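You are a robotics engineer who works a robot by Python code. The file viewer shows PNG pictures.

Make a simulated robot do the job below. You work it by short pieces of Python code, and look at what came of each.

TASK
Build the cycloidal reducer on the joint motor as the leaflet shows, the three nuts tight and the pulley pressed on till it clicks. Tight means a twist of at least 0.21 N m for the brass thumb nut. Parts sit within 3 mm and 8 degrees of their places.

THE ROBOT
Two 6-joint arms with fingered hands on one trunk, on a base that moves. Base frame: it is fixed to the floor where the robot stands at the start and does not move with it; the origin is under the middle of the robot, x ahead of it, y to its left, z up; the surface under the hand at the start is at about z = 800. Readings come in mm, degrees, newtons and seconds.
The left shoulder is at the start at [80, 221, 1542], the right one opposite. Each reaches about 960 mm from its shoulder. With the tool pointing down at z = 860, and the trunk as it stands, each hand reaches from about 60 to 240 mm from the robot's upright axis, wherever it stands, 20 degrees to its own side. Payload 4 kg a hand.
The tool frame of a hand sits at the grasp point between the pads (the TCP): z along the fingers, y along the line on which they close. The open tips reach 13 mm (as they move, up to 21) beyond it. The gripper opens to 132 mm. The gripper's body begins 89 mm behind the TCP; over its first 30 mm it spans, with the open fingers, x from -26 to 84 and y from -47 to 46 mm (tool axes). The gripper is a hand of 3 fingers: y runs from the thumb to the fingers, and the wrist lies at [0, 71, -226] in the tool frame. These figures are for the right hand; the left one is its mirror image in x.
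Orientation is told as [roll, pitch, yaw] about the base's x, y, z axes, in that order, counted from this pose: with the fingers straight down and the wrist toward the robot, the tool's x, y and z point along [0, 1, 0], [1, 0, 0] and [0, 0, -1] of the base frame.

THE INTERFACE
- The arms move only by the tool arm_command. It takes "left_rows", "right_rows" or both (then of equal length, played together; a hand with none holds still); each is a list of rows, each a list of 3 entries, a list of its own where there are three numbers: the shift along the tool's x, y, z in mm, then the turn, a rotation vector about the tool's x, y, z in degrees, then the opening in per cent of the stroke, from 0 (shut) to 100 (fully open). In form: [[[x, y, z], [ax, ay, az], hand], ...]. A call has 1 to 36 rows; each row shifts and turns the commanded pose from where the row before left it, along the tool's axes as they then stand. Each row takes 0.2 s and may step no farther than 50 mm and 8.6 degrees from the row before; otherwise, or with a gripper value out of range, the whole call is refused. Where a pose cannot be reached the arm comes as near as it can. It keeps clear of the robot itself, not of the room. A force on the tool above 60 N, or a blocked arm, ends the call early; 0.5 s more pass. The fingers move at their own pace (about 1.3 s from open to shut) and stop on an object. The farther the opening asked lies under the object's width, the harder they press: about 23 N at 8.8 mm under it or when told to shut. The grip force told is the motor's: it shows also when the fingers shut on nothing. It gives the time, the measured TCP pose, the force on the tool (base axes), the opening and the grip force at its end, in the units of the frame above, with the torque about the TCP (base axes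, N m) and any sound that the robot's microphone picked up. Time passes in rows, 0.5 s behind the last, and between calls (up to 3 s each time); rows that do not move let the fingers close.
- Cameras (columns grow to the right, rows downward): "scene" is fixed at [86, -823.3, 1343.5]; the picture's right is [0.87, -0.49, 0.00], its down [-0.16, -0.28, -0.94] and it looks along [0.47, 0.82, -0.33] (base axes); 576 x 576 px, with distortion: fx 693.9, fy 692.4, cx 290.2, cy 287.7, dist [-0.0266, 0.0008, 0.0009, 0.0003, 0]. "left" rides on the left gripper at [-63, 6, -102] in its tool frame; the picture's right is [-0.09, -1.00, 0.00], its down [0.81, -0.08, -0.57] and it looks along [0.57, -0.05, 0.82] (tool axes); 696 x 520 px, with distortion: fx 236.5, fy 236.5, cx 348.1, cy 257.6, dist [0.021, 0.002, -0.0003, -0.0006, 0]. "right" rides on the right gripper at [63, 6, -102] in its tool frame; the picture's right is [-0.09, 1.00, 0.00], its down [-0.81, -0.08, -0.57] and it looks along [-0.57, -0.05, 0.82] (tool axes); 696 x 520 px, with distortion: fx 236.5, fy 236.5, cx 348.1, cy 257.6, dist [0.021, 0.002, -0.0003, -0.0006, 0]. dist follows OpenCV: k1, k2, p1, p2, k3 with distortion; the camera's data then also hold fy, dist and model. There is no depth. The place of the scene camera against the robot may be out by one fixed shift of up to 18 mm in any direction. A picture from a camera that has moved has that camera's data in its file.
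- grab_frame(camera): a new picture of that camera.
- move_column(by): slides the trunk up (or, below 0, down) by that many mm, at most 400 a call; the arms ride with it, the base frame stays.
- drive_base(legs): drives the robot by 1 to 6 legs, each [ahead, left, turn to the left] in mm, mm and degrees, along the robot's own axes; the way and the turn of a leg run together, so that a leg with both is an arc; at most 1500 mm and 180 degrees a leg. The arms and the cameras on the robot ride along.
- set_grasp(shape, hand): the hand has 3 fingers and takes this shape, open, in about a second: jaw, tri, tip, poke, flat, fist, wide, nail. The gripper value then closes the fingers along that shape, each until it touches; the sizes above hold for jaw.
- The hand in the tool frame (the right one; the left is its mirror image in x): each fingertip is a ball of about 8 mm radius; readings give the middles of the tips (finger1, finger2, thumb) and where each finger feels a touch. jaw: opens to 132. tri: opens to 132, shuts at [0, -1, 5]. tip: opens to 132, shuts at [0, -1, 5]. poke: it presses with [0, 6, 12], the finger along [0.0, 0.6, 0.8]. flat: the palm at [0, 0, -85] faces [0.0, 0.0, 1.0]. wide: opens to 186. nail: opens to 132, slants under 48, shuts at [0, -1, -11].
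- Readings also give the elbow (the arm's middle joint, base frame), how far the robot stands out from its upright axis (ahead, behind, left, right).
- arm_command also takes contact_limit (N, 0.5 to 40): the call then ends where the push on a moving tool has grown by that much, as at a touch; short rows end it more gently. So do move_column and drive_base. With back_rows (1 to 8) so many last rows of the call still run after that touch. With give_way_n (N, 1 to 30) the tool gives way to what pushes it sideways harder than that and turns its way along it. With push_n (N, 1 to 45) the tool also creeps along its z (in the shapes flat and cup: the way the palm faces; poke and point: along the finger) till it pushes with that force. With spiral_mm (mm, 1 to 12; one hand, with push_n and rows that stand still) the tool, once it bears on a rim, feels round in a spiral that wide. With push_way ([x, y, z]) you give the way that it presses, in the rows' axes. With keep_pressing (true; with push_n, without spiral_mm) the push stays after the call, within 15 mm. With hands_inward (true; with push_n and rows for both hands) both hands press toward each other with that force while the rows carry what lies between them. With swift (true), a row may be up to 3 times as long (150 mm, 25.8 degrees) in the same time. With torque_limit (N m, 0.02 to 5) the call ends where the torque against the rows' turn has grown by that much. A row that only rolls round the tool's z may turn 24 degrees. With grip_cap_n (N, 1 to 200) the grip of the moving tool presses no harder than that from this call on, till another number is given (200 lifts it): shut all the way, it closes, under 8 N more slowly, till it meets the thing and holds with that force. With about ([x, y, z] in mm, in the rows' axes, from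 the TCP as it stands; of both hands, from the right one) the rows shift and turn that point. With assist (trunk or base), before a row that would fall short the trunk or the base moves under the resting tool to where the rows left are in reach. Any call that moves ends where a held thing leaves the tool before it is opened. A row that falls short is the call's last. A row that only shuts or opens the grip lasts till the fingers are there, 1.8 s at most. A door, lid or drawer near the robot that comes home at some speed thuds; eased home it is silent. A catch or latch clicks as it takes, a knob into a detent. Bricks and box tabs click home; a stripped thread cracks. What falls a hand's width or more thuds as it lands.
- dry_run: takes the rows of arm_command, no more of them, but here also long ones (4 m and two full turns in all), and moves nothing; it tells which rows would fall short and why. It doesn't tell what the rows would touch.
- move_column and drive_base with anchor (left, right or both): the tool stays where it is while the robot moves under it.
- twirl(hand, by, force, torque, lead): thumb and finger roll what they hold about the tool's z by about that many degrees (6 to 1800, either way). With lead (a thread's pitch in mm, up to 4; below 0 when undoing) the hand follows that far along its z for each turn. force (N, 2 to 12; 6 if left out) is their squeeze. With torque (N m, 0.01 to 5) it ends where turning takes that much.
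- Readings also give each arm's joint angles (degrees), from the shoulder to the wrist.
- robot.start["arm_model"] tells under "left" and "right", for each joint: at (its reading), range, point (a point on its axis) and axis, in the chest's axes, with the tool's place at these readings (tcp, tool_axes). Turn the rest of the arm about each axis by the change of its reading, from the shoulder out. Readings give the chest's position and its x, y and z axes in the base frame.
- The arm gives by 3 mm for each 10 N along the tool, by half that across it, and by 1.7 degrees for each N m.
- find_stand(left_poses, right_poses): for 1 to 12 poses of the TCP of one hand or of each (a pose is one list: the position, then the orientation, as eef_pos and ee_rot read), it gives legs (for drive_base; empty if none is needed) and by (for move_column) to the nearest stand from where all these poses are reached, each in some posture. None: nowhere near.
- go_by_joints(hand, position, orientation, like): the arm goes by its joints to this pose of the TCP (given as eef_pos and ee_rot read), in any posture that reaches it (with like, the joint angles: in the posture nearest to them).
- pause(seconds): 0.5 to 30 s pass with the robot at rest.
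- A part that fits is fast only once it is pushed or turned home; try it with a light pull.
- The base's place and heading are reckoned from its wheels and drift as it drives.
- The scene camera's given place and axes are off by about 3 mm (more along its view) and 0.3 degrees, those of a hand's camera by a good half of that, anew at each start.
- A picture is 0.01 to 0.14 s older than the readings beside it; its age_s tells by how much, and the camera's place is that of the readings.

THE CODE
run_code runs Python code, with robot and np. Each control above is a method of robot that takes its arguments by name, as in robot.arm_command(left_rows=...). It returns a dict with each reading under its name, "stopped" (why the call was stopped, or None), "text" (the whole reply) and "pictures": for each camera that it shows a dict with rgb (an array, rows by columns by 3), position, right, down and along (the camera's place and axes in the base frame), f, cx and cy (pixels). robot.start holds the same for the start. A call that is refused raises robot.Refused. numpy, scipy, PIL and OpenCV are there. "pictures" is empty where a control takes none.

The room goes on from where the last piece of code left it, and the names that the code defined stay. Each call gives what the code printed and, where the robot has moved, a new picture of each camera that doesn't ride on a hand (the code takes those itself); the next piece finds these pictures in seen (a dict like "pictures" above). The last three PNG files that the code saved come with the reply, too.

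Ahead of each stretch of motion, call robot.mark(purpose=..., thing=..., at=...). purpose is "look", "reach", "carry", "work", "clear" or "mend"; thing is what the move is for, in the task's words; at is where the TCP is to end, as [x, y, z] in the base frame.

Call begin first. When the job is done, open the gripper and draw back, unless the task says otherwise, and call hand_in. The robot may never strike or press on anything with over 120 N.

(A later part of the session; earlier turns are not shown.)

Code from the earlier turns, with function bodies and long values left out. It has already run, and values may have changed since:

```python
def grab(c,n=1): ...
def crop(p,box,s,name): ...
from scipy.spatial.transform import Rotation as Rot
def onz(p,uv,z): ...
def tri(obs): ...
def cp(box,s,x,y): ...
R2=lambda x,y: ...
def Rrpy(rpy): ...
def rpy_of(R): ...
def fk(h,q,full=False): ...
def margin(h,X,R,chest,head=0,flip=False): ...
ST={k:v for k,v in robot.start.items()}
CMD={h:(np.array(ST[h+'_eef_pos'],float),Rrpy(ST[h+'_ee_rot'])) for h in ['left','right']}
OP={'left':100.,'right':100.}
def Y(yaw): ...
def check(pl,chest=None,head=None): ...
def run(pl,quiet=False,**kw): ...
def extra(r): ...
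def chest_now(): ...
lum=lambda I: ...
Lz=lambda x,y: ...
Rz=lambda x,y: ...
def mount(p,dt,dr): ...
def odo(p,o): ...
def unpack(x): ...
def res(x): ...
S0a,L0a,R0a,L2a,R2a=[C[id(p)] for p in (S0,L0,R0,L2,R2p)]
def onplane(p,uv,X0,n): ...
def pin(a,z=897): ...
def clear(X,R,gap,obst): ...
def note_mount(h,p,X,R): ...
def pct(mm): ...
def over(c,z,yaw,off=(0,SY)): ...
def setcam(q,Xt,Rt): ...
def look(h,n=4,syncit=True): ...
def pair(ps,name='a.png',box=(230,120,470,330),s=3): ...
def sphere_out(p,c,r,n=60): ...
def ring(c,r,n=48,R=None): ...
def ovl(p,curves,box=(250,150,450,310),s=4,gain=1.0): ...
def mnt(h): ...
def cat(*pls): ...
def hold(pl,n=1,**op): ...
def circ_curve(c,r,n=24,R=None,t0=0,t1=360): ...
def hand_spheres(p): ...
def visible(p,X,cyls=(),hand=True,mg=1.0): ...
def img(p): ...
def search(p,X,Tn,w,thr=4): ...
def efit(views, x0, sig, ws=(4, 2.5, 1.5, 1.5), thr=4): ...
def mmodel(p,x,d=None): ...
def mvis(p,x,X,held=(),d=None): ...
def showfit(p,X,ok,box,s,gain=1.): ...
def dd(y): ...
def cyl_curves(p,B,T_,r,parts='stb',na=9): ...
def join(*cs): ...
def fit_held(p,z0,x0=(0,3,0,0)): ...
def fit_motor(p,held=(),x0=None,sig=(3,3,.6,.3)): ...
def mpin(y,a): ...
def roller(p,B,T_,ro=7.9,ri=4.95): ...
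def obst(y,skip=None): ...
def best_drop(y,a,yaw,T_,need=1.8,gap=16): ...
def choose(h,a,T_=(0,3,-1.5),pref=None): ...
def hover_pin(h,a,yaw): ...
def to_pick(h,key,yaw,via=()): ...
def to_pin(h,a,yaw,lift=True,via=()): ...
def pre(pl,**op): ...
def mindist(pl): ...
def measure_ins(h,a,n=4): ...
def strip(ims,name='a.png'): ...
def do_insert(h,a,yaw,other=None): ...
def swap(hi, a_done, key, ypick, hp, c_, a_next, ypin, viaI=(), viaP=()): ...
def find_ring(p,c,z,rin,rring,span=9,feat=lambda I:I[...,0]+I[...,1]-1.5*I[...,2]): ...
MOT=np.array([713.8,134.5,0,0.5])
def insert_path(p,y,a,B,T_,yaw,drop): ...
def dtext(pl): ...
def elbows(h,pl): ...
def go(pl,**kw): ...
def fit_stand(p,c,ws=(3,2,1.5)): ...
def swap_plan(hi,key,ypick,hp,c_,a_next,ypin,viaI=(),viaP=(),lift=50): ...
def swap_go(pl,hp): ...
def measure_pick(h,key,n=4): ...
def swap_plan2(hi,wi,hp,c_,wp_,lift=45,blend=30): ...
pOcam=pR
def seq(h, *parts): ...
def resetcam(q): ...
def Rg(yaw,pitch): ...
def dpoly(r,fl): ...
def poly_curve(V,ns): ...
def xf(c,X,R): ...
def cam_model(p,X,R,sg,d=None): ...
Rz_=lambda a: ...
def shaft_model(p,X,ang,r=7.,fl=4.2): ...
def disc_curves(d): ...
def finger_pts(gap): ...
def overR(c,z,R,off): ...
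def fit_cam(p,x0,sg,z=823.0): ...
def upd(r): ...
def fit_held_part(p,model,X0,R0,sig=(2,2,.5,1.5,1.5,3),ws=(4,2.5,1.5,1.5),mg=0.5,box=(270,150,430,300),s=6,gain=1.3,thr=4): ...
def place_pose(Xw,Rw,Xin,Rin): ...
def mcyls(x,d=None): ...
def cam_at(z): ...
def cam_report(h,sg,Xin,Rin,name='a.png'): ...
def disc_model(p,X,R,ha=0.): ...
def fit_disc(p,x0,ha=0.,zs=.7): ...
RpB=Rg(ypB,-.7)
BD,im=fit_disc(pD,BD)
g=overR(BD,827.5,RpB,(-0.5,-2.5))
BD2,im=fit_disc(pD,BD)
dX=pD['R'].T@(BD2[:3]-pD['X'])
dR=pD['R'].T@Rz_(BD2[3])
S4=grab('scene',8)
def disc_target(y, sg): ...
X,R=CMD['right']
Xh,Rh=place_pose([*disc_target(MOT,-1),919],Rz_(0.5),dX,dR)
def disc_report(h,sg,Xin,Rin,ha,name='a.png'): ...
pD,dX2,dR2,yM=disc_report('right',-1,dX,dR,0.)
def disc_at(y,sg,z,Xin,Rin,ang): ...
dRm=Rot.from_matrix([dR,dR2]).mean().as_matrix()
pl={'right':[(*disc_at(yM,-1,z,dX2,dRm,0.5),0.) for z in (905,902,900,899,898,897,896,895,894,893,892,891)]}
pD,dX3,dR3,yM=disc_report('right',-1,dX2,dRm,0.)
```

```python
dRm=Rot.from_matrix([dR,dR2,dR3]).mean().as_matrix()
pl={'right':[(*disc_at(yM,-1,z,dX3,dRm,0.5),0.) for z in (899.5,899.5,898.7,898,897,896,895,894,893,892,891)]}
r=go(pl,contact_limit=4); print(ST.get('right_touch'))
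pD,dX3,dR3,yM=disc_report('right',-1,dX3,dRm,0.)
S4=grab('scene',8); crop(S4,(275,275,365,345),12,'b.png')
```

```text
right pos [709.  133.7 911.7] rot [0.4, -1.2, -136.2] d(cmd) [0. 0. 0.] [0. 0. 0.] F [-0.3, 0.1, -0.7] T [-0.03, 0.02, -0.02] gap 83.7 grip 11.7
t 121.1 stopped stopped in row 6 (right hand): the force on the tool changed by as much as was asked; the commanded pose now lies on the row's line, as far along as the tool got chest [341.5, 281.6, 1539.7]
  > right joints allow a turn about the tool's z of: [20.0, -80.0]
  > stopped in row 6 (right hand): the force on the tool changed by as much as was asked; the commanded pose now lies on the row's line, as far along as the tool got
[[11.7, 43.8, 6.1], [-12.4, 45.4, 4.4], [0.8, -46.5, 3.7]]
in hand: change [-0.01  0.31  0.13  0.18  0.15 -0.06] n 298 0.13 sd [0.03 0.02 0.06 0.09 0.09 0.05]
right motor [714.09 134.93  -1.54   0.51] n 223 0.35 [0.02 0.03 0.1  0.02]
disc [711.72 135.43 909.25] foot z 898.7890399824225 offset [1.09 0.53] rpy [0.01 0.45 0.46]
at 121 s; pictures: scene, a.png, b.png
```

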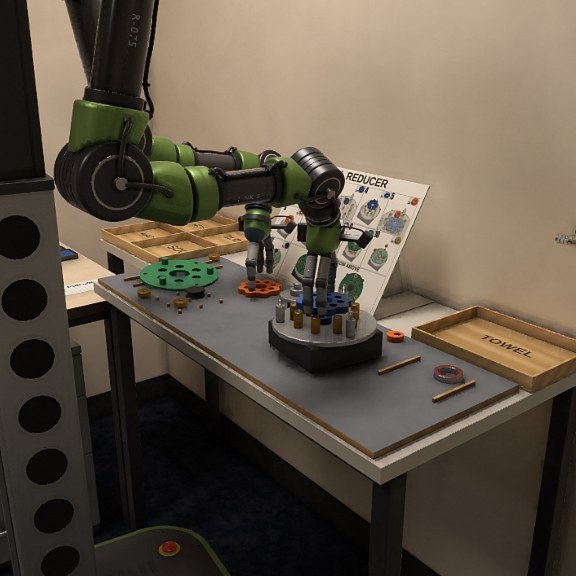

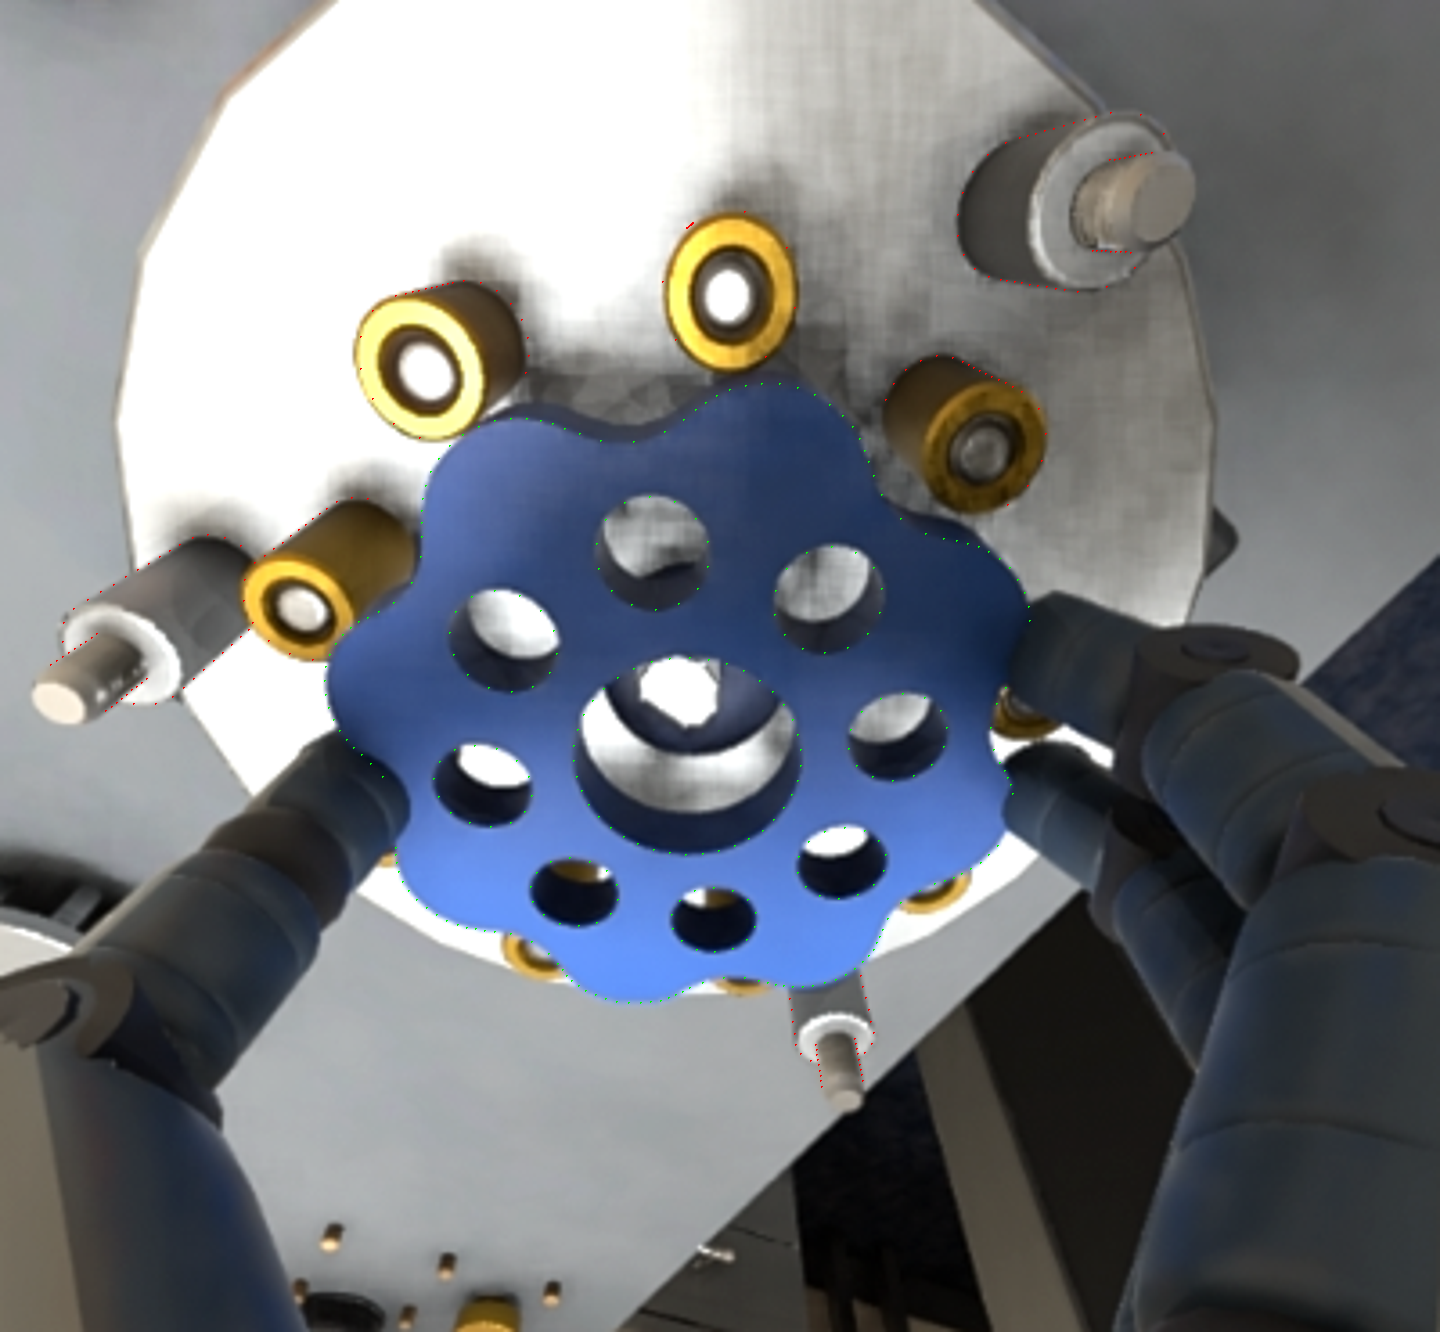

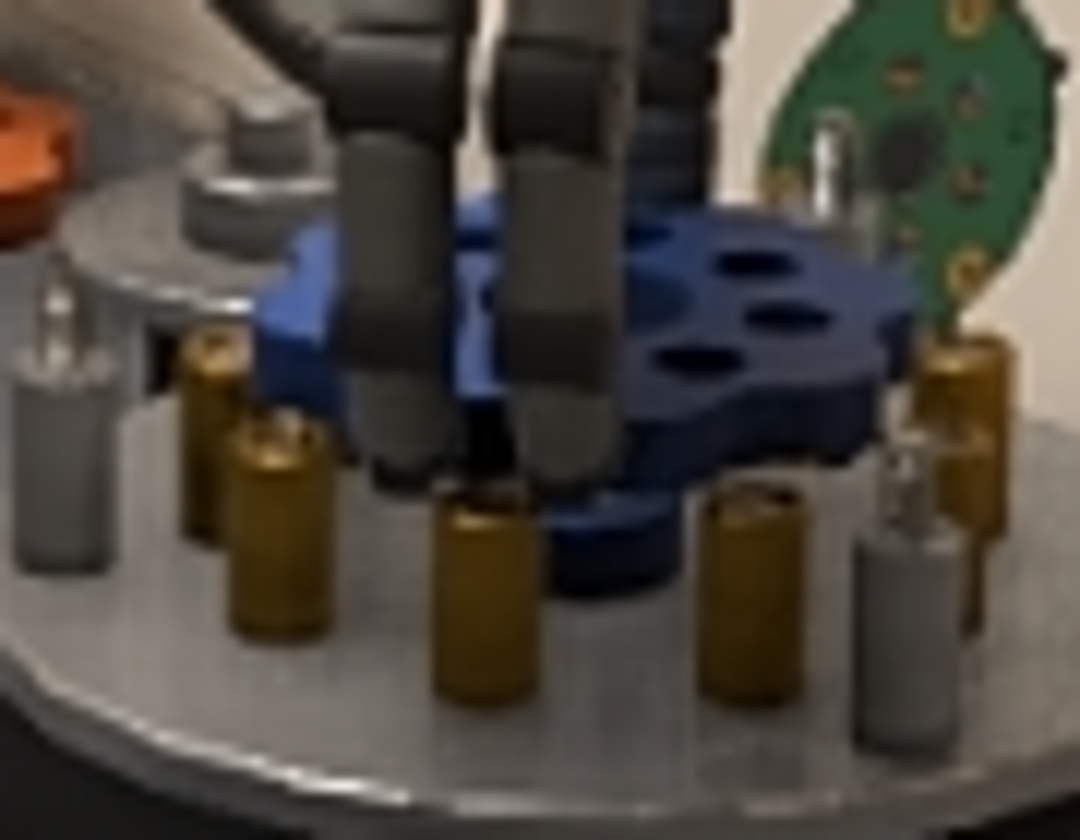

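```python
X,R=CMD['right']; robot.mark(purpose='work',thing='blue disc (feel for the mesh between the rollers)',at=list(X-[0,0,3]))
r=run({'right':[(X,R,0.)]*2},push_n=5,spiral_mm=2); extra(r); print(ST.get('right_touch'),ST['right_fingertips'])
pD,dX4,dR4,yM=disc_report('right',-1,dX3,dRm,0.)
S4=grab('scene',8); crop(S4,(275,275,365,345),12,'b.png')
```

```text
right pos [709.8 132.5 913.3] rot [0.3, -1.0, -136.4] d(cmd) [0. 0. 0.] [0. 0. 0.] F [-1.3, -0.1, 4.0] T [-0.19, 0.18, 0.05] gap 83.5 grip 12.0
t 138.1 stopped None chest [340.6, 281.9, 1539.9]
  > right joints allow a turn about the tool's z of: [20.0, -80.0]
  > the right tool went since the first touch: [1.2, -0.9, 0.0]
[[12.8, 43.0, 4.6], [-9.3, 49.0, 9.1], [1.2, -46.3, 3.8]] [[11.9, 48.7, 5.7], [-11.8, 51.1, 4.7], [0.0, -52.4, 3.9]]
in hand: change [ 0.19  0.22 -0.13 -0.39 -0.48 -0.01] n 300 0.13 sd [0.03 0.02 0.06 0.09 0.08 0.05]
right motor [713.43 134.64  -0.39   0.43] n 225 0.27 [0.02 0.03 0.1  0.02]
disc [711.99 134.08 910.45] foot z 898.8355759662251 offset [ 2.01 -0.54] rpy [-0.29 -0.28  0.39]
at 138 s; pictures: scene, a.png, b.png
```

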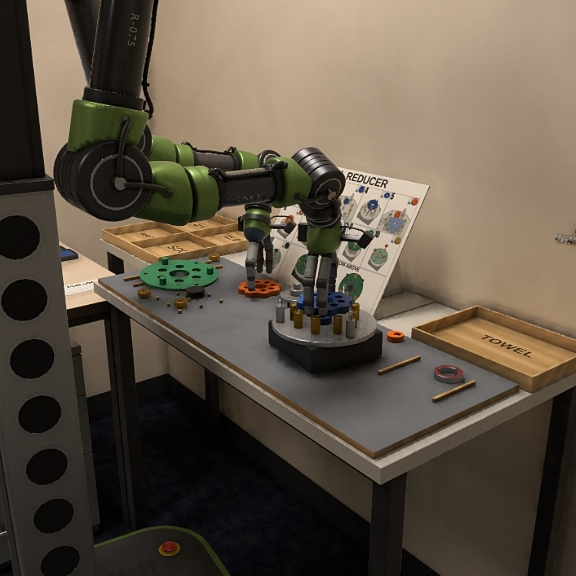

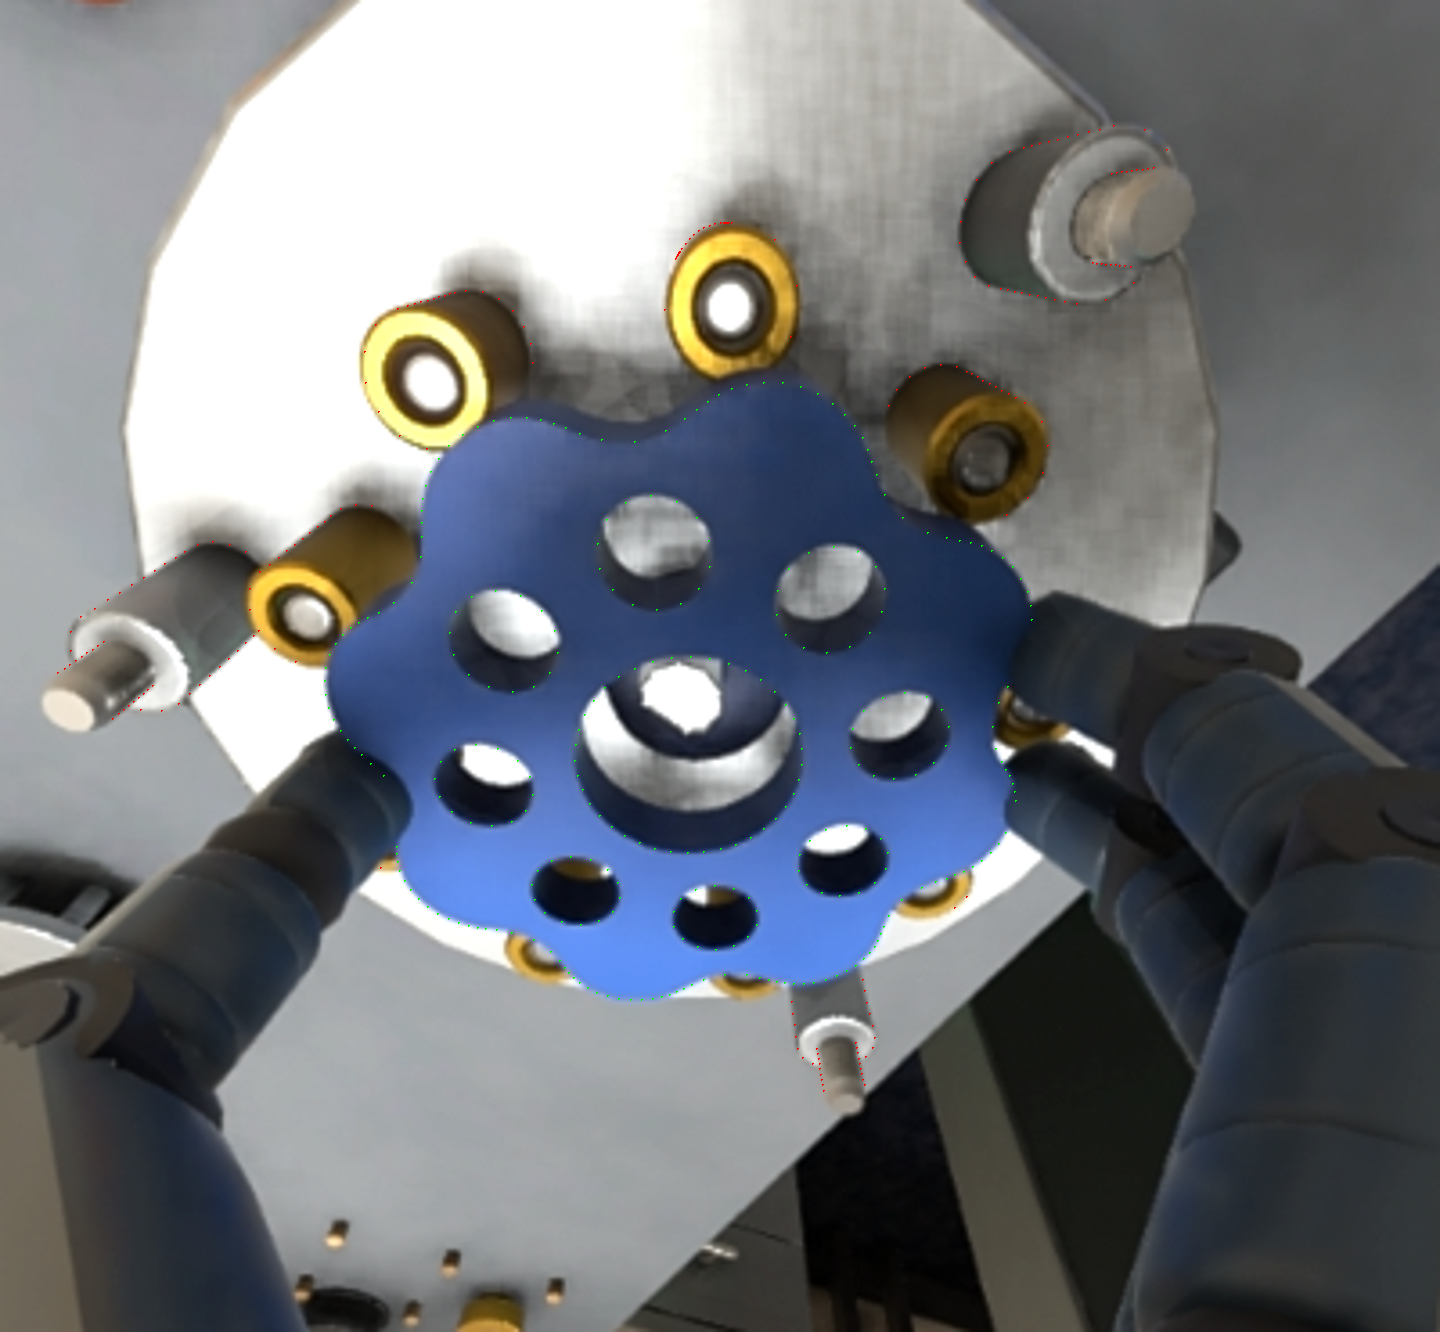

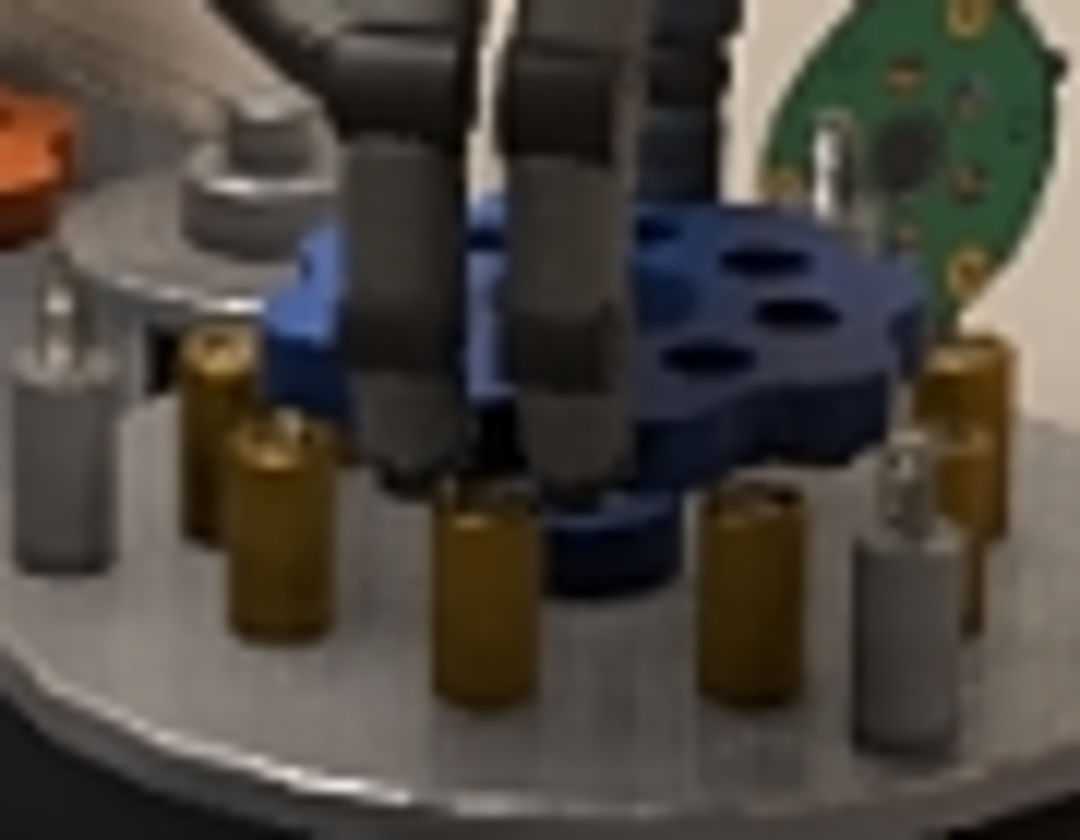

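```python
dRm=Rot.from_matrix([dRm,dR4]).mean().as_matrix()
Xt,Rt=disc_at(yM,-1,898.6,dX4,dRm,0.5); X,R=CMD['right']
robot.mark(purpose='carry',thing='blue disc (centre it over the mesh)',at=list(Xt))
# the 4 N push is still stored in the arm's give: about 1.2 mm
pl={'right':[(X+[0,0,1.6],R,0.),(Xt+[0,0,1.8],R,0.),(Xt+[0,0,1.8],R,0.)]}
r=go(pl,grip_cap_n=5); print(ST.get('right_touch'))
pD,dX4,dR4,yM=disc_report('right',-1,dX4,dRm,0.)
```

```text
right pos [708.2 133.4 912.3] rot [0.2, -0.8, -136.1] d(cmd) [ 0.91  0.54 -2.23] [ 0.2  -0.09  0.2 ] F [0.5, -0.7, 1.8] T [-0.05, 0.04, -0.01] gap 83.8 grip 5.0
t 139.1 stopped None chest [341.2, 281.7, 1539.8]
  > right joints allow a turn about the tool's z of: [20.0, -80.0]
[[10.7, 46.5, 6.7], [-10.0, 45.5, 4.4], [0.7, -46.7, 4.4]]
in hand: change [-0.07 -0.11  0.1  -0.7  -0.11  0.01] n 301 0.13 sd [0.03 0.02 0.06 0.09 0.09 0.05]
right motor [713.81 134.84  -0.35   0.63] n 227 0.38 [0.02 0.03 0.11 0.02]
disc [710.23 134.69 909.71] foot z 898.0634937594999 offset [-0.12 -0.12] rpy [-0.64 -0.23  0.58]
at 139 s; pictures: scene, a.png
```

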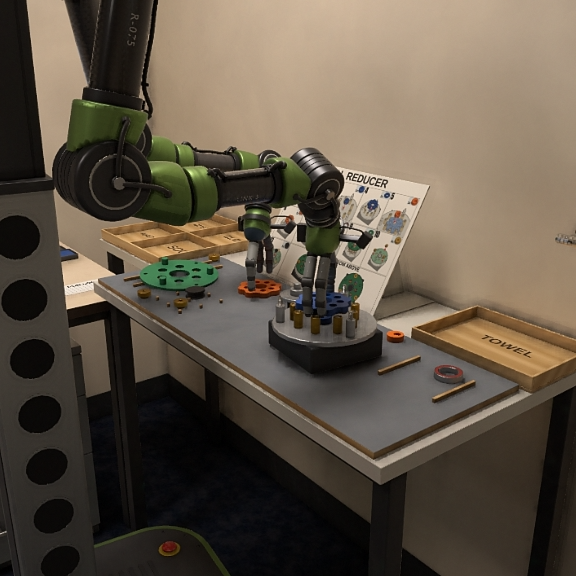

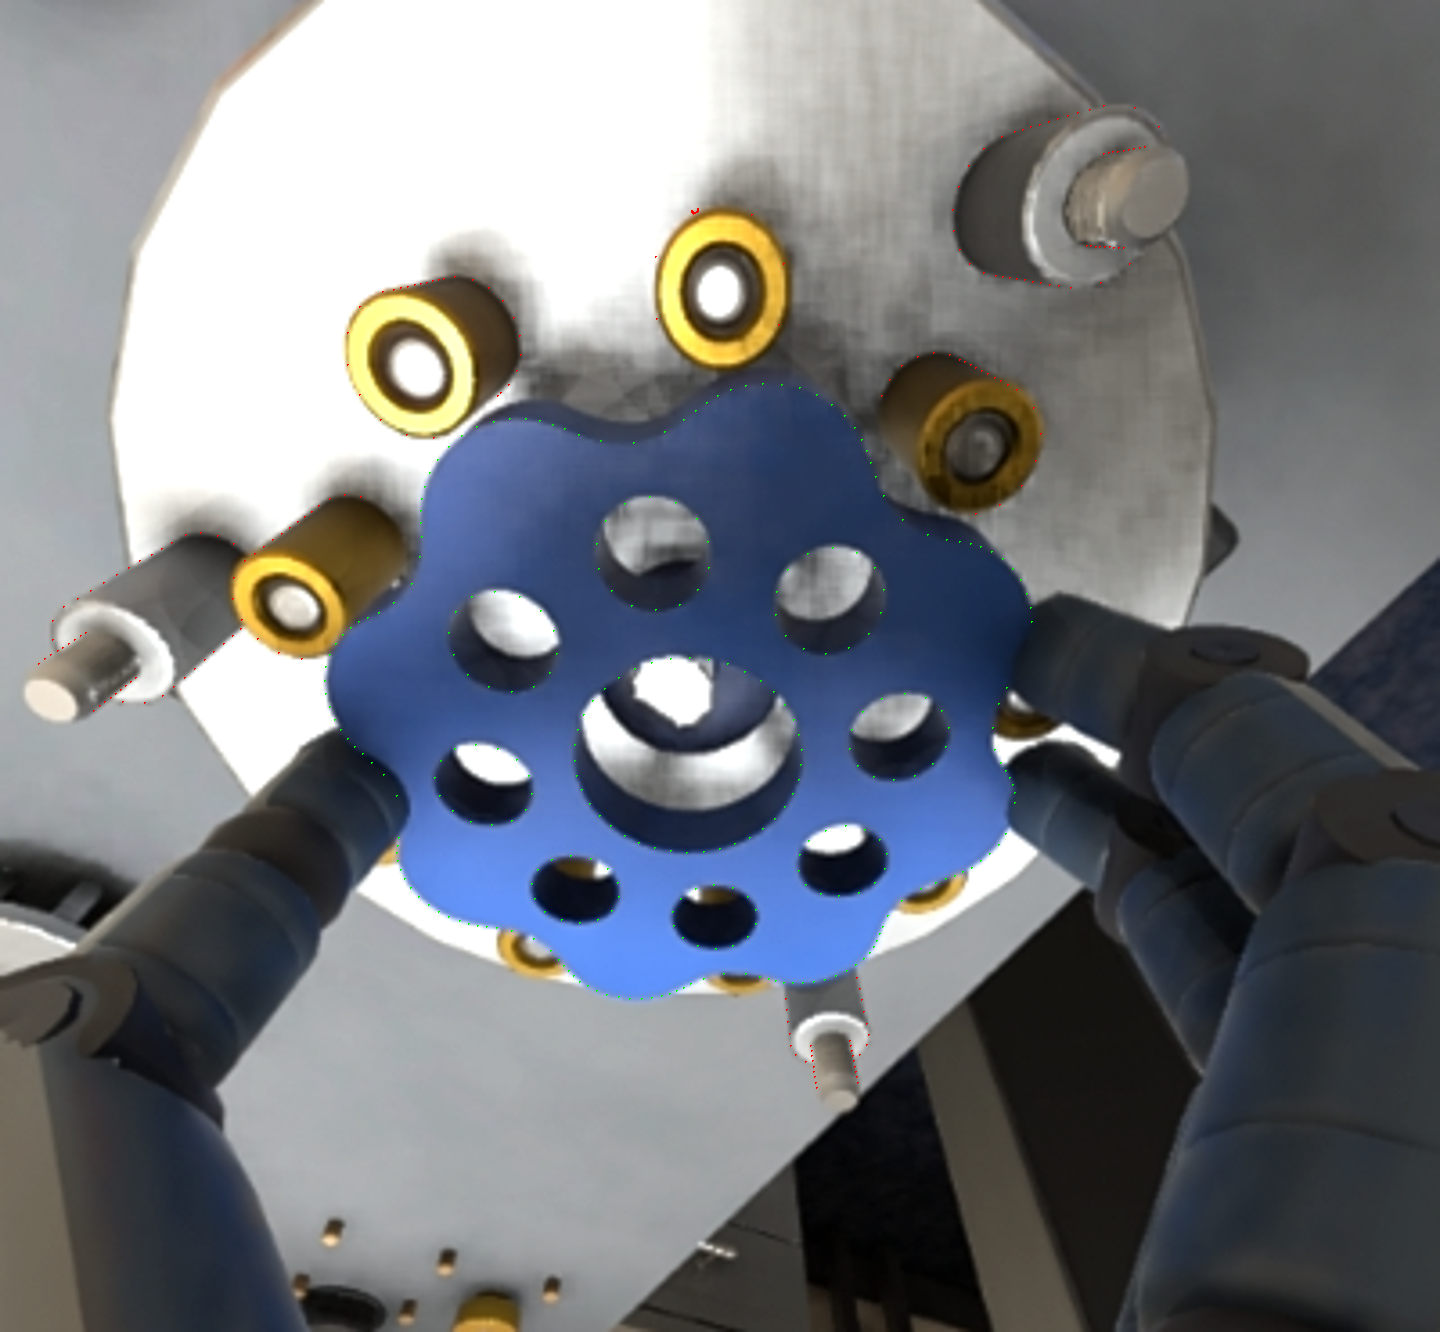

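```python
X,R=CMD['right']; robot.mark(purpose='clear',thing='blue disc (let it slide down)',at=list(X))
r=run({'right':[(X,R,pct(97))]}); extra(r)
def disc_seated(h,sg,ha,z0,ang,name='a.png'):
    p=look(h,6); y,inf=fit_motor(p,[(MOT[0]+sg*3.45,MOT[1],z0-12,z0,44)],sig=(3,3,.8,.1))
    def m(v): return disc_model(p,np.array(v[:3]),Rot.from_rotvec(np.radians([v[4],v[5],0])).as_matrix()@Rz_(v[3]),ha)
    cy=[c[:5] for c in mcyls(y)]+[(y[0],y[1],870,891.5,7)]
    v,i2=efit([(p,m,lambda v,X:visible(p,X,cy))],[*disc_target(y,sg),z0+y[2],ang,0,0],[2,2,5,2,3,3],ws=(6,4,2,1.5))
    print('disc',v,'top z',v[2]-y[2],'offset',v[:2]-disc_target(y,sg),i2['n'],i2['med'])
    showfit(p,m(v)[0],i2['D'][0][0],(180,40,530,370),4,1.2).save(name); return p,y,v
pD,yM,v=disc_seated('right',-1,0.,881.4,0.5)
S4=grab('scene',8); crop(S4,(275,275,365,345),12,'b.png')
```

```text
right pos [707.7 133.2 911.8] rot [0.2, -0.7, -136.1] d(cmd) [ 0.18  0.41 -0.52] [ 0.12 -0.07  0.03] F [0.0, -0.1, 0.1] T [-0.01, -0.01, 0.01] gap 95.3 grip 0.0
t 140.1 stopped None chest [341.1, 281.9, 1539.8]
  > right joints allow a turn about the tool's z of: [20.0, -80.0]
right motor [714.38 134.82   0.52   0.64] n 404 0.25 [0.02 0.02 0.07 0.02]
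disc [711.08 134.59 881.22  -1.19  -0.02  -0.15] top z 880.7075195202414 offset [ 0.15 -0.19] 292 0.13
at 140 s; pictures: scene, a.png, b.png
```

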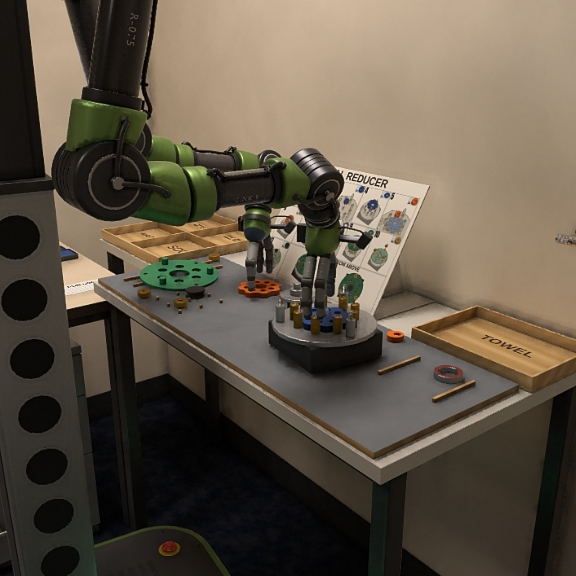

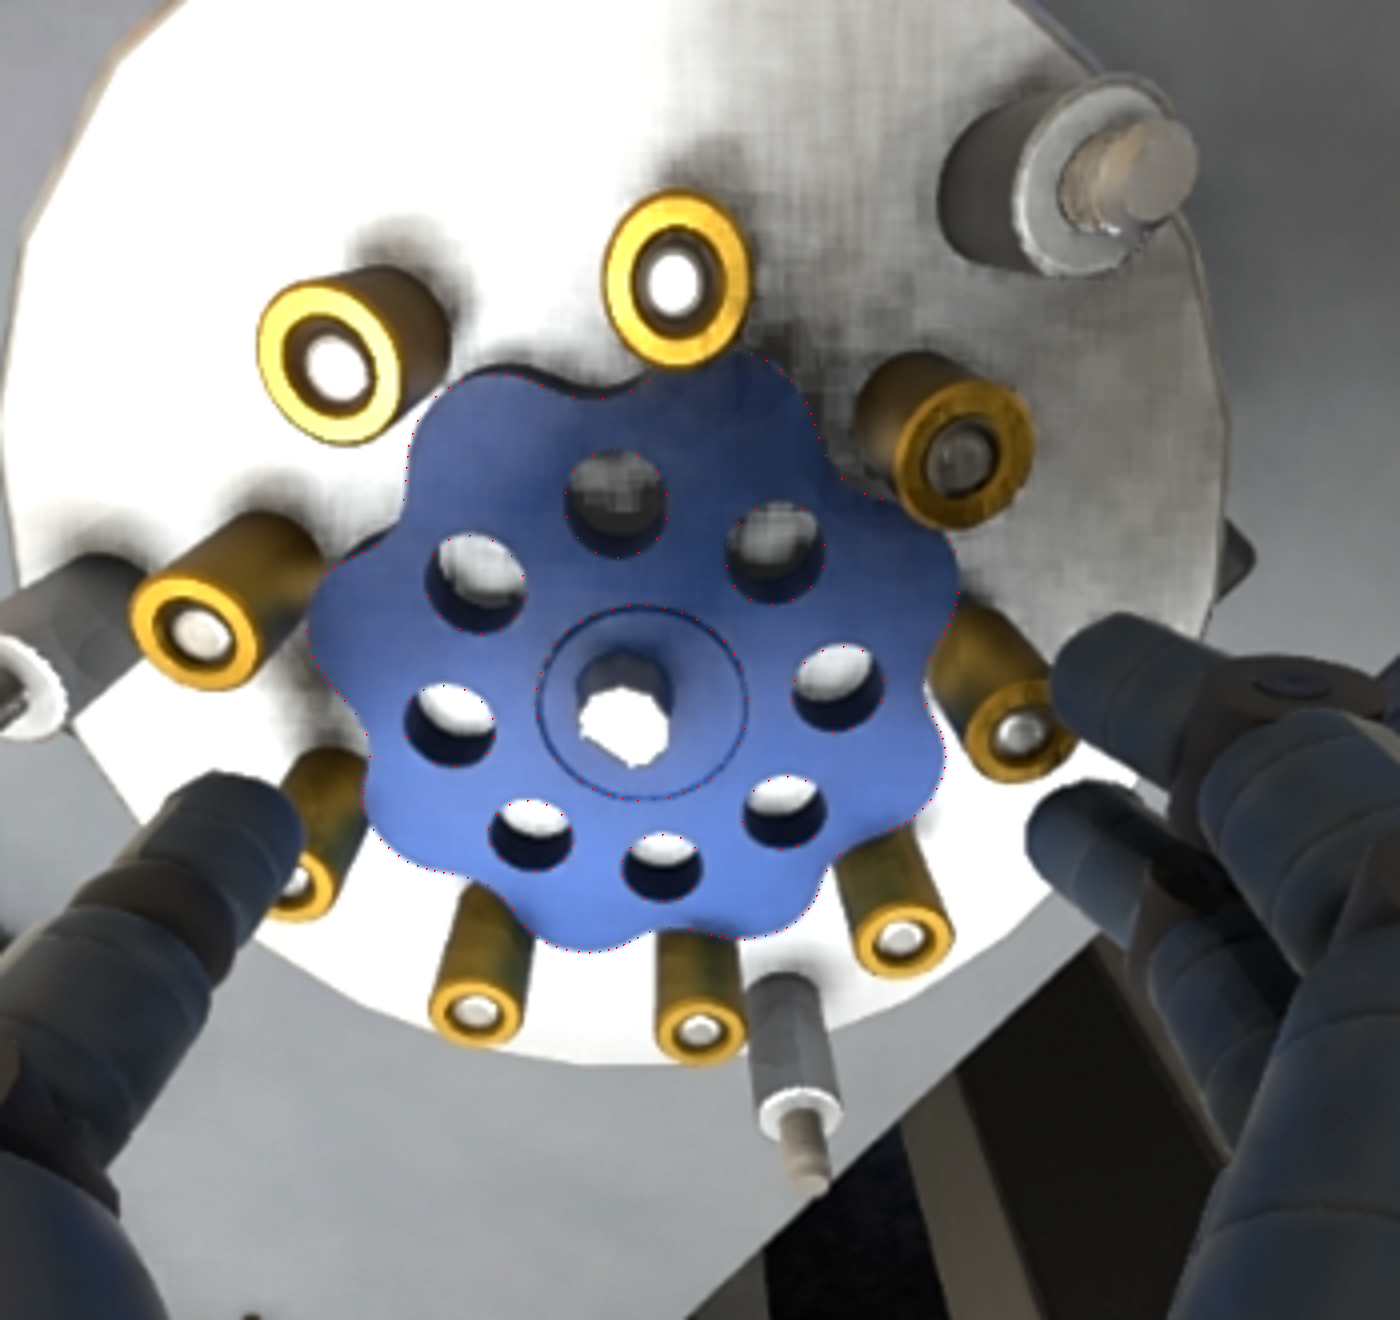

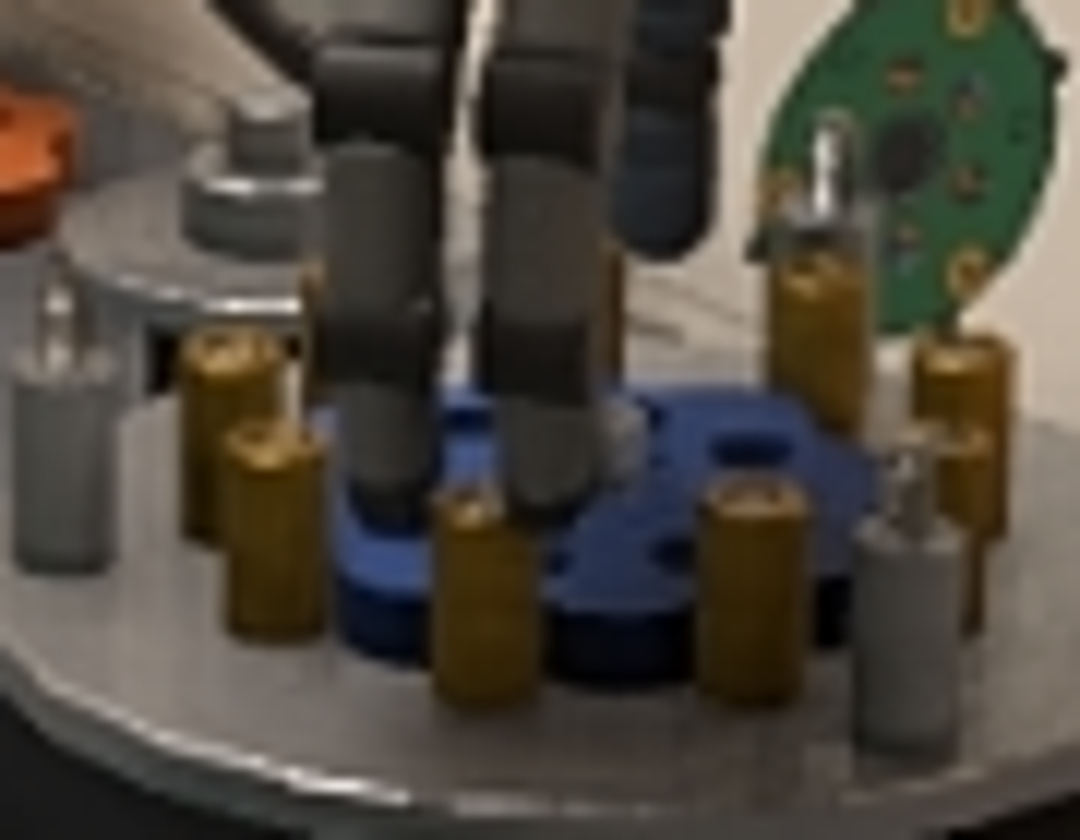

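```python
X,R=np.array([807.1,-134.8,974.9]),Rrpy([0.0,0.3,-114.9])
for xx in (9,11):
    print('thumb knuckle outline',xx,((onplane(R2a,[R2(310,635),R2(330,595),R2(375,572),R2(420,575),R2(438,600),R2(400,635),R2(378,603)],X+xx*R[:,0],R[:,0])-X)@R)[:,1:].round(1).tolist())
    print('finger knuckle outline',xx,((onplane(R2a,[R2(1095,520),R2(1030,478),R2(955,497),R2(1020,503)],X+(12+xx)*R[:,0],R[:,0])-X)@R)[:,1:].round(1).tolist())
rim=onz(pD,[cp((180,40),4,*u) for u in [(118,65),(22,243),(2,425),(1176,218),(1224,428),(1213,610),(590,1064),(765,1060),(365,1003)]],869.4+yM[2]); d=rim[:,:2]-yM[:2]; print(np.hypot(*d.T),np.degrees(np.arctan2(d[:,1],d[:,0])))
print('tray',onz(pOcam,[((1187-540)/1.5,147/1.5)],800),onz(pOcam,[((1187-540)/1.5,137/1.5)],830),tri([(pOcam,((1190-540)/1.5,134/1.5)),(R2a,R2(236,392))]))
print('board edge',onz(pOcam,[((1000-540)/1.5,272/1.5),((1200-540)/1.5,152/1.5)],811.4))
ch,hd=chest_now()
for yw in range(-166,-145,3):
    yp=yw+125.6
    print(yw,[int(margin('right',[717,134,z],Rg(yw,-1),ch,hd)[0]) for z in (895,915,945)],'pick',round(yp,1),[int(margin('right',[857,111,z],Rg(yp,-1),ch,hd)[0]) for z in (825,850,880,910,940)])
```

```text
thumb knuckle outline 9 [[-59.9, -51.1], [-62.7, -42.0], [-57.7, -36.6], [-48.4, -38.5], [-41.9, -45.3], [-44.6, -52.6], [-52.4, -44.9]]
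finger knuckle outline 9 [[54.4, -52.3], [52.6, -41.3], [40.4, -44.6], [47.9, -47.3]]
thumb knuckle outline 11 [[-57.3, -53.0], [-60.0, -44.2], [-55.3, -39.1], [-46.3, -40.9], [-40.1, -47.5], [-42.7, -54.4], [-50.2, -47.1]]
finger knuckle outline 11 [[52.1, -54.7], [50.3, -44.3], [38.8, -47.4], [45.9, -50.0]]
[91.84 92.39 91.57 92.09 91.96 92.68 91.37 94.24 91.08] [ -14.27    0.95   15.55 -101.91 -119.39 -136.21  121.78  145.29   90.86]
tray [892.52 105.25 800.  ] [899.08 112.93 830.  ] (array([901.92, 107.44, 816.63]), [np.float64(4.0), np.float64(4.0)])
board edge [[877.75 191.62 811.4 ]
 [890.83 104.13 811.4 ]]
-166 [-7, -7, -7] pick -40.4 [16, 10, 4, 0, -4]
-163 [-2, -2, -3] pick -37.4 [15, 9, 3, -1, -5]
-160 [2, 2, 1] pick -34.4 [14, 9, 3, -2, -7]
-157 [7, 6, 5] pick -31.4 [14, 8, 2, -3, -8]
-154 [12, 11, 10] pick -28.4 [13, 7, 1, -3, -8]
-151 [17, 16, 14] pick -25.4 [13, 7, 0, -4, -9]
-148 [21, 20, 18] pick -22.4 [12, 6, 0, -5, -10]
at 140 s; pictures: none, as the robot has not moved
```

```python
def elbow_ok(h,q):
    e=fk(h,q,True)[2][2]; x,y=e[0],abs(e[1])
    if x<-48: return y-167
    return np.hypot(x+48,max(y-100,0))-62
def feas(h,X,R,chest,hd=0.27):
    m,q=margin(h,X,R,chest,hd)
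    return q is not None and m>2 and elbow_ok(h,q)>0
def ymap(h,X,chest,rng=range(-190,190,10)):
    o=[y for y in rng if feas(h,X,Y(y),chest)]; s=[]; 
    for y in o:
        if s and y-s[-1][1]<=10: s[-1][1]=y
        else: s.append([y,y])
    return s
items=[('right','ocam',[857,111,827]),('right','shaft',[717,134,897]),('right','shaft hi',[717,134,935]),('right','bearing',[836,-57,827]),('left','odisc',[763,480,826]),('left','carrier',[788,356,850]),('left','motor',[714,134,912]),('left','motor hi',[714,134,955]),
('left','nut1',[571,471,828]),('left','nut2',[524,567,828]),('left','nut3',[768,742,828]),('left','pulley',[624,519,828]),('left','cover',[638,651,835]),('left','studR',[715,55,922]),('left','studL',[645,174,922]),('left','studF',[782,175,922]),('right','studR',[715,55,922]),('right','studL',[645,174,922]),('right','studF',[782,175,922])]
for chest in ([341,282,1540],[341,400,1540],[330,405,1510],[305,415,1500]):
    print(chest)
    for h,k,X in items: print('   ',h,k,ymap(h,X,np.array(chest,float)))
```

```text
[341, 282, 1540]
    right ocam [[-190, -180], [-160, 180]]
    right shaft [[-190, -180], [-160, -50], [80, 180]]
    right shaft hi [[-190, -180], [-160, -60], [90, 180]]
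    right bearing [[-190, 150], [170, 180]]
    left odisc [[-190, -190], [-170, -30], [20, 170]]
    left carrier [[-190, -60], [10, 150], [170, 180]]
    left motor [[-190, -100], [0, 120], [140, 180]]
    left motor hi [[-190, -120], [20, 120], [140, 180]]
    left nut1 [[-180, -50], [20, 160], [180, 180]]
    left nut2 [[-130, 10]]
    left nut3 [[-190, -160], [-140, 180]]
    left pulley [[-190, -40], [40, 120], [150, 180]]
    left cover [[-190, -190], [-130, -10], [80, 170]]
    left studR [[-190, -90], [-30, 110], [140, 180]]
    left studL [[-190, -120], [10, 110], [140, 180]]
    left studF [[-190, -90], [10, 130], [150, 180]]
    right studR [[-190, -190], [-170, -80], [70, 170]]
    right studL [[-190, -160], [-140, -50], [100, 180]]
    right studF [[-190, -170], [-150, -50], [90, 180]]
[341, 400, 1540]
    right ocam [[-180, 160], [180, 180]]
    right shaft [[-180, -80], [60, 160], [180, 180]]
    right shaft hi [[-180, -90], [70, 160], [180, 180]]
    right bearing [[-190, -80], [20, 140], [160, 180]]
    left odisc [[-190, -30], [-10, 150], [170, 180]]
    left carrier [[-190, 130], [160, 180]]
    left motor [[-190, -130], [20, 110], [130, 180]]
    left motor hi [[-190, -110], [-10, 110], [130, 180]]
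    left nut1 [[-190, -80], [0, 180]]
    left nut2 [[-190, -50], [0, 180]]
    left nut3 [[-190, -170], [-150, 0], [40, 180]]
    left pulley [[-190, -70], [10, 180]]
    left cover [[-190, -180], [-160, -40], [50, 140], [160, 180]]
    left studR [[-190, -190], [70, 110], [130, 170]]
    left studL [[-190, -110], [-20, 110], [130, 180]]
    left studF [[-190, -130], [30, 120], [140, 180]]
    right studR [[-190, -100], [50, 150], [170, 180]]
    right studL [[-190, -190], [-170, -80], [70, 170]]
    right studF [[-190, -190], [-170, -70], [70, 170]]
[330, 405, 1510]
    right ocam [[-180, 160], [180, 180]]
    right shaft [[-180, -80], [70, 160], [180, 180]]
    right shaft hi [[-180, -90], [70, 160], [180, 180]]
    right bearing [[-190, -60], [0, 140], [160, 180]]
    left odisc [[-190, -70], [20, 150], [170, 180]]
    left carrier [[-190, -60], [-10, 130], [160, 180]]
    left motor [[-190, -130], [10, 110], [130, 180]]
    left motor hi [[-190, -100], [-20, 110], [130, 180]]
    left nut1 [[-190, -100], [10, 130], [150, 180]]
    left nut2 [[-190, -80], [20, 180]]
    left nut3 [[-190, -170], [-150, -30], [60, 180]]
    left pulley [[-190, -80], [30, 140], [160, 180]]
    left cover [[-190, -180], [-160, -50], [60, 180]]
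    left studR [[-190, -180], [60, 110], [130, 180]]
    left studL [[-190, -120], [0, 110], [130, 180]]
    left studF [[-190, -120], [20, 120], [140, 180]]
    right studR [[-190, -100], [60, 150], [170, 180]]
    right studL [[-190, -190], [-170, -90], [80, 170]]
    right studF [[-190, -190], [-170, -80], [80, 170]]
[305, 415, 1500]
    right ocam [[-180, 160], [180, 180]]
    right shaft [[-180, -90], [70, 160], [180, 180]]
    right shaft hi [[-180, -100], [70, 160], [180, 180]]
    right bearing [[-190, -90], [30, 140], [160, 180]]
    left odisc [[-190, -60], [20, 150], [170, 180]]
    left carrier [[-190, 130], [160, 180]]
    left motor [[-190, -140], [30, 110], [140, 180]]
    left motor hi [[-190, -120], [0, 110], [140, 180]]
    left nut1 [[-190, -100], [20, 130], [150, 180]]
    left nut2 [[-190, -80], [30, 180]]
    left nut3 [[-190, -180], [-150, -30], [60, 180]]
    left pulley [[-190, -80], [30, 140], [160, 180]]
    left cover [[-190, -190], [-170, -60], [60, 170]]
    left studR [[-190, -190], [70, 110], [130, 170]]
    left studL [[-190, -120], [0, 110], [130, 180]]
    left studF [[-190, -130], [40, 120], [140, 180]]
    right studR [[-190, -100], [60, 150], [170, 180]]
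    right studL [[-170, -90], [80, 160]]
    right studF [[-170, -80], [80, 160]]
at 140 s; pictures: none, as the robot has not moved
```

```python
for chest in ([341,370,1540],[341,385,1540],[350,385,1525],[341,400,1540]):
    c=np.array(chest,float); print(chest)
    print('  place',[(yw,int(margin('right',[717,134,915],Rg(yw,-1),c,.27)[0])) for yw in (-175,-178,-181)],'pick',[int(margin('right',[857,111,z],Rg(-52,-1),c,.27)[0]) for z in (825,850,880)], margin('right',[857,111,825],Rg(-52,-1),c,.27)[1])
    for h,k,X,yw in [('left','nut2',[524,567,828],80),('left','nut2 up',[524,567,870],80),('left','motor',[714,134,905],64),('left','studR',[715,55,915],80),('right','bearing',[836,-57,827],-130),('left','nut3',[768,742,828],110)]:
        m,q=margin(h,X,Y(yw),c,.27); print('  ',k,ymap(h,X,c),None if q is None else (int(m),q.round(0),round(elbow_ok(h,q))))
```

```text
[341, 370, 1540]
  place [(-175, 4), (-178, 0), (-181, -4)] pick [16, 10, 4] [ 10.96  23.66  44.56  24.8  -98.85  38.45]
   nut2 [[-190, -30], [0, 70], [160, 180]] (22, array([ 21., -34., 103.,  33., -93.,  54.]), -10)
   nut2 up [[-190, -70], [40, 60], [160, 180]] (17, array([ 21., -37., 112.,  34., -98.,  57.]), -15)
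   motor [[-190, -110], [0, 110], [130, 180]] (45, array([-50.,  22.,  61.,  39., -70., 104.]), 175)
   studR [[-190, -170], [50, 110], [130, 180]] (44, array([-56.,  32.,  46.,  34., -53., 122.]), 190)
   bearing [[-190, -60], [10, 140], [160, 180]] (41, array([ 35.,  16.,  57.,  42., -74.,  82.]), 250)
   nut3 [[-190, -170], [-150, 180]] (26, array([ 33.,   5.,  71.,  39., -88.,  71.]), 180)
[341, 385, 1540]
  place [(-175, 9), (-178, 4), (-181, 0)] pick [15, 10, 4] [ 12.67  24.42  43.33  23.9  -99.08  36.78]
   nut2 [[-190, -40], [0, 80], [130, 150], [170, 180]] (26, array([ 14., -35., 104.,  36., -89.,  58.]), 9)
   nut2 up [[-190, -70], [40, 80], [140, 150], [170, 180]] (21, array([ 14., -37., 112.,  36., -94.,  62.]), 5)
   motor [[-190, -130], [10, 110], [130, 180]] (47, array([-51.,  25.,  57.,  39., -68., 104.]), 181)
   studR [[-190, -180], [60, 110], [130, 180]] (38, array([-57.,  36.,  40.,  35., -50., 120.]), 196)
   bearing [[-190, -70], [20, 140], [160, 180]] (41, array([ 37.,  18.,  54.,  42., -74.,  81.]), 261)
   nut3 [[-190, -170], [-150, 10], [40, 180]] (27, array([ 31.,   4.,  73.,  39., -87.,  73.]), 171)
[350, 385, 1525]
  place [(-175, 9), (-178, 4), (-181, 0)] pick [11, 6, 1] [  12.9    20.64   52.08   24.19 -103.71   38.65]
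   nut2 [[-190, -60], [10, 80], [140, 150], [170, 180]] (24, array([ 15., -37., 107.,  35., -91.,  58.]), 2)
   nut2 up [[-190, -80], [40, 70], [140, 150], [170, 180]] (19, array([ 15., -39., 116.,  36., -95.,  62.]), -2)
   motor [[-190, -110], [0, 110], [130, 180]] (44, array([-52.,  23.,  62.,  38., -70., 107.]), 172)
   studR [[-190, -170], [50, 110], [130, 180]] (45, array([-58.,  33.,  48.,  33., -54., 125.]), 186)
   bearing [[-190, 140], [160, 180]] (37, array([ 37.,  15.,  61.,  41., -77.,  83.]), 245)
   nut3 [[-190, -170], [-150, -20], [60, 180]] (25, array([ 32.,   2.,  78.,  39., -90.,  74.]), 158)
[341, 400, 1540]
  place [(-175, 13), (-178, 9), (-181, 4)] pick [15, 9, 4] [ 14.37  25.32  41.86  22.98 -99.18  35.1 ]
   nut2 [[-190, -50], [0, 180]] (30, array([  7., -35., 104.,  38., -85.,  63.]), 30)
   nut2 up [[-190, -80], [30, 180]] (25, array([  7., -38., 113.,  38., -90.,  67.]), 28)
   motor [[-190, -140], [20, 110], [130, 180]] (48, array([-52.,  27.,  53.,  39., -66., 104.]), 187)
   studR [[-190, -190], [70, 110], [130, 170]] (30, array([-58.,  40.,  32.,  36., -47., 119.]), 204)
   bearing [[-190, -80], [20, 140], [160, 180]] (40, array([ 38.,  20.,  51.,  42., -74.,  79.]), 272)
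   nut3 [[-190, -170], [-150, 0], [40, 180]] (28, array([ 30.,   2.,  74.,  39., -86.,  74.]), 163)
at 140 s; pictures: none, as the robot has not moved
```

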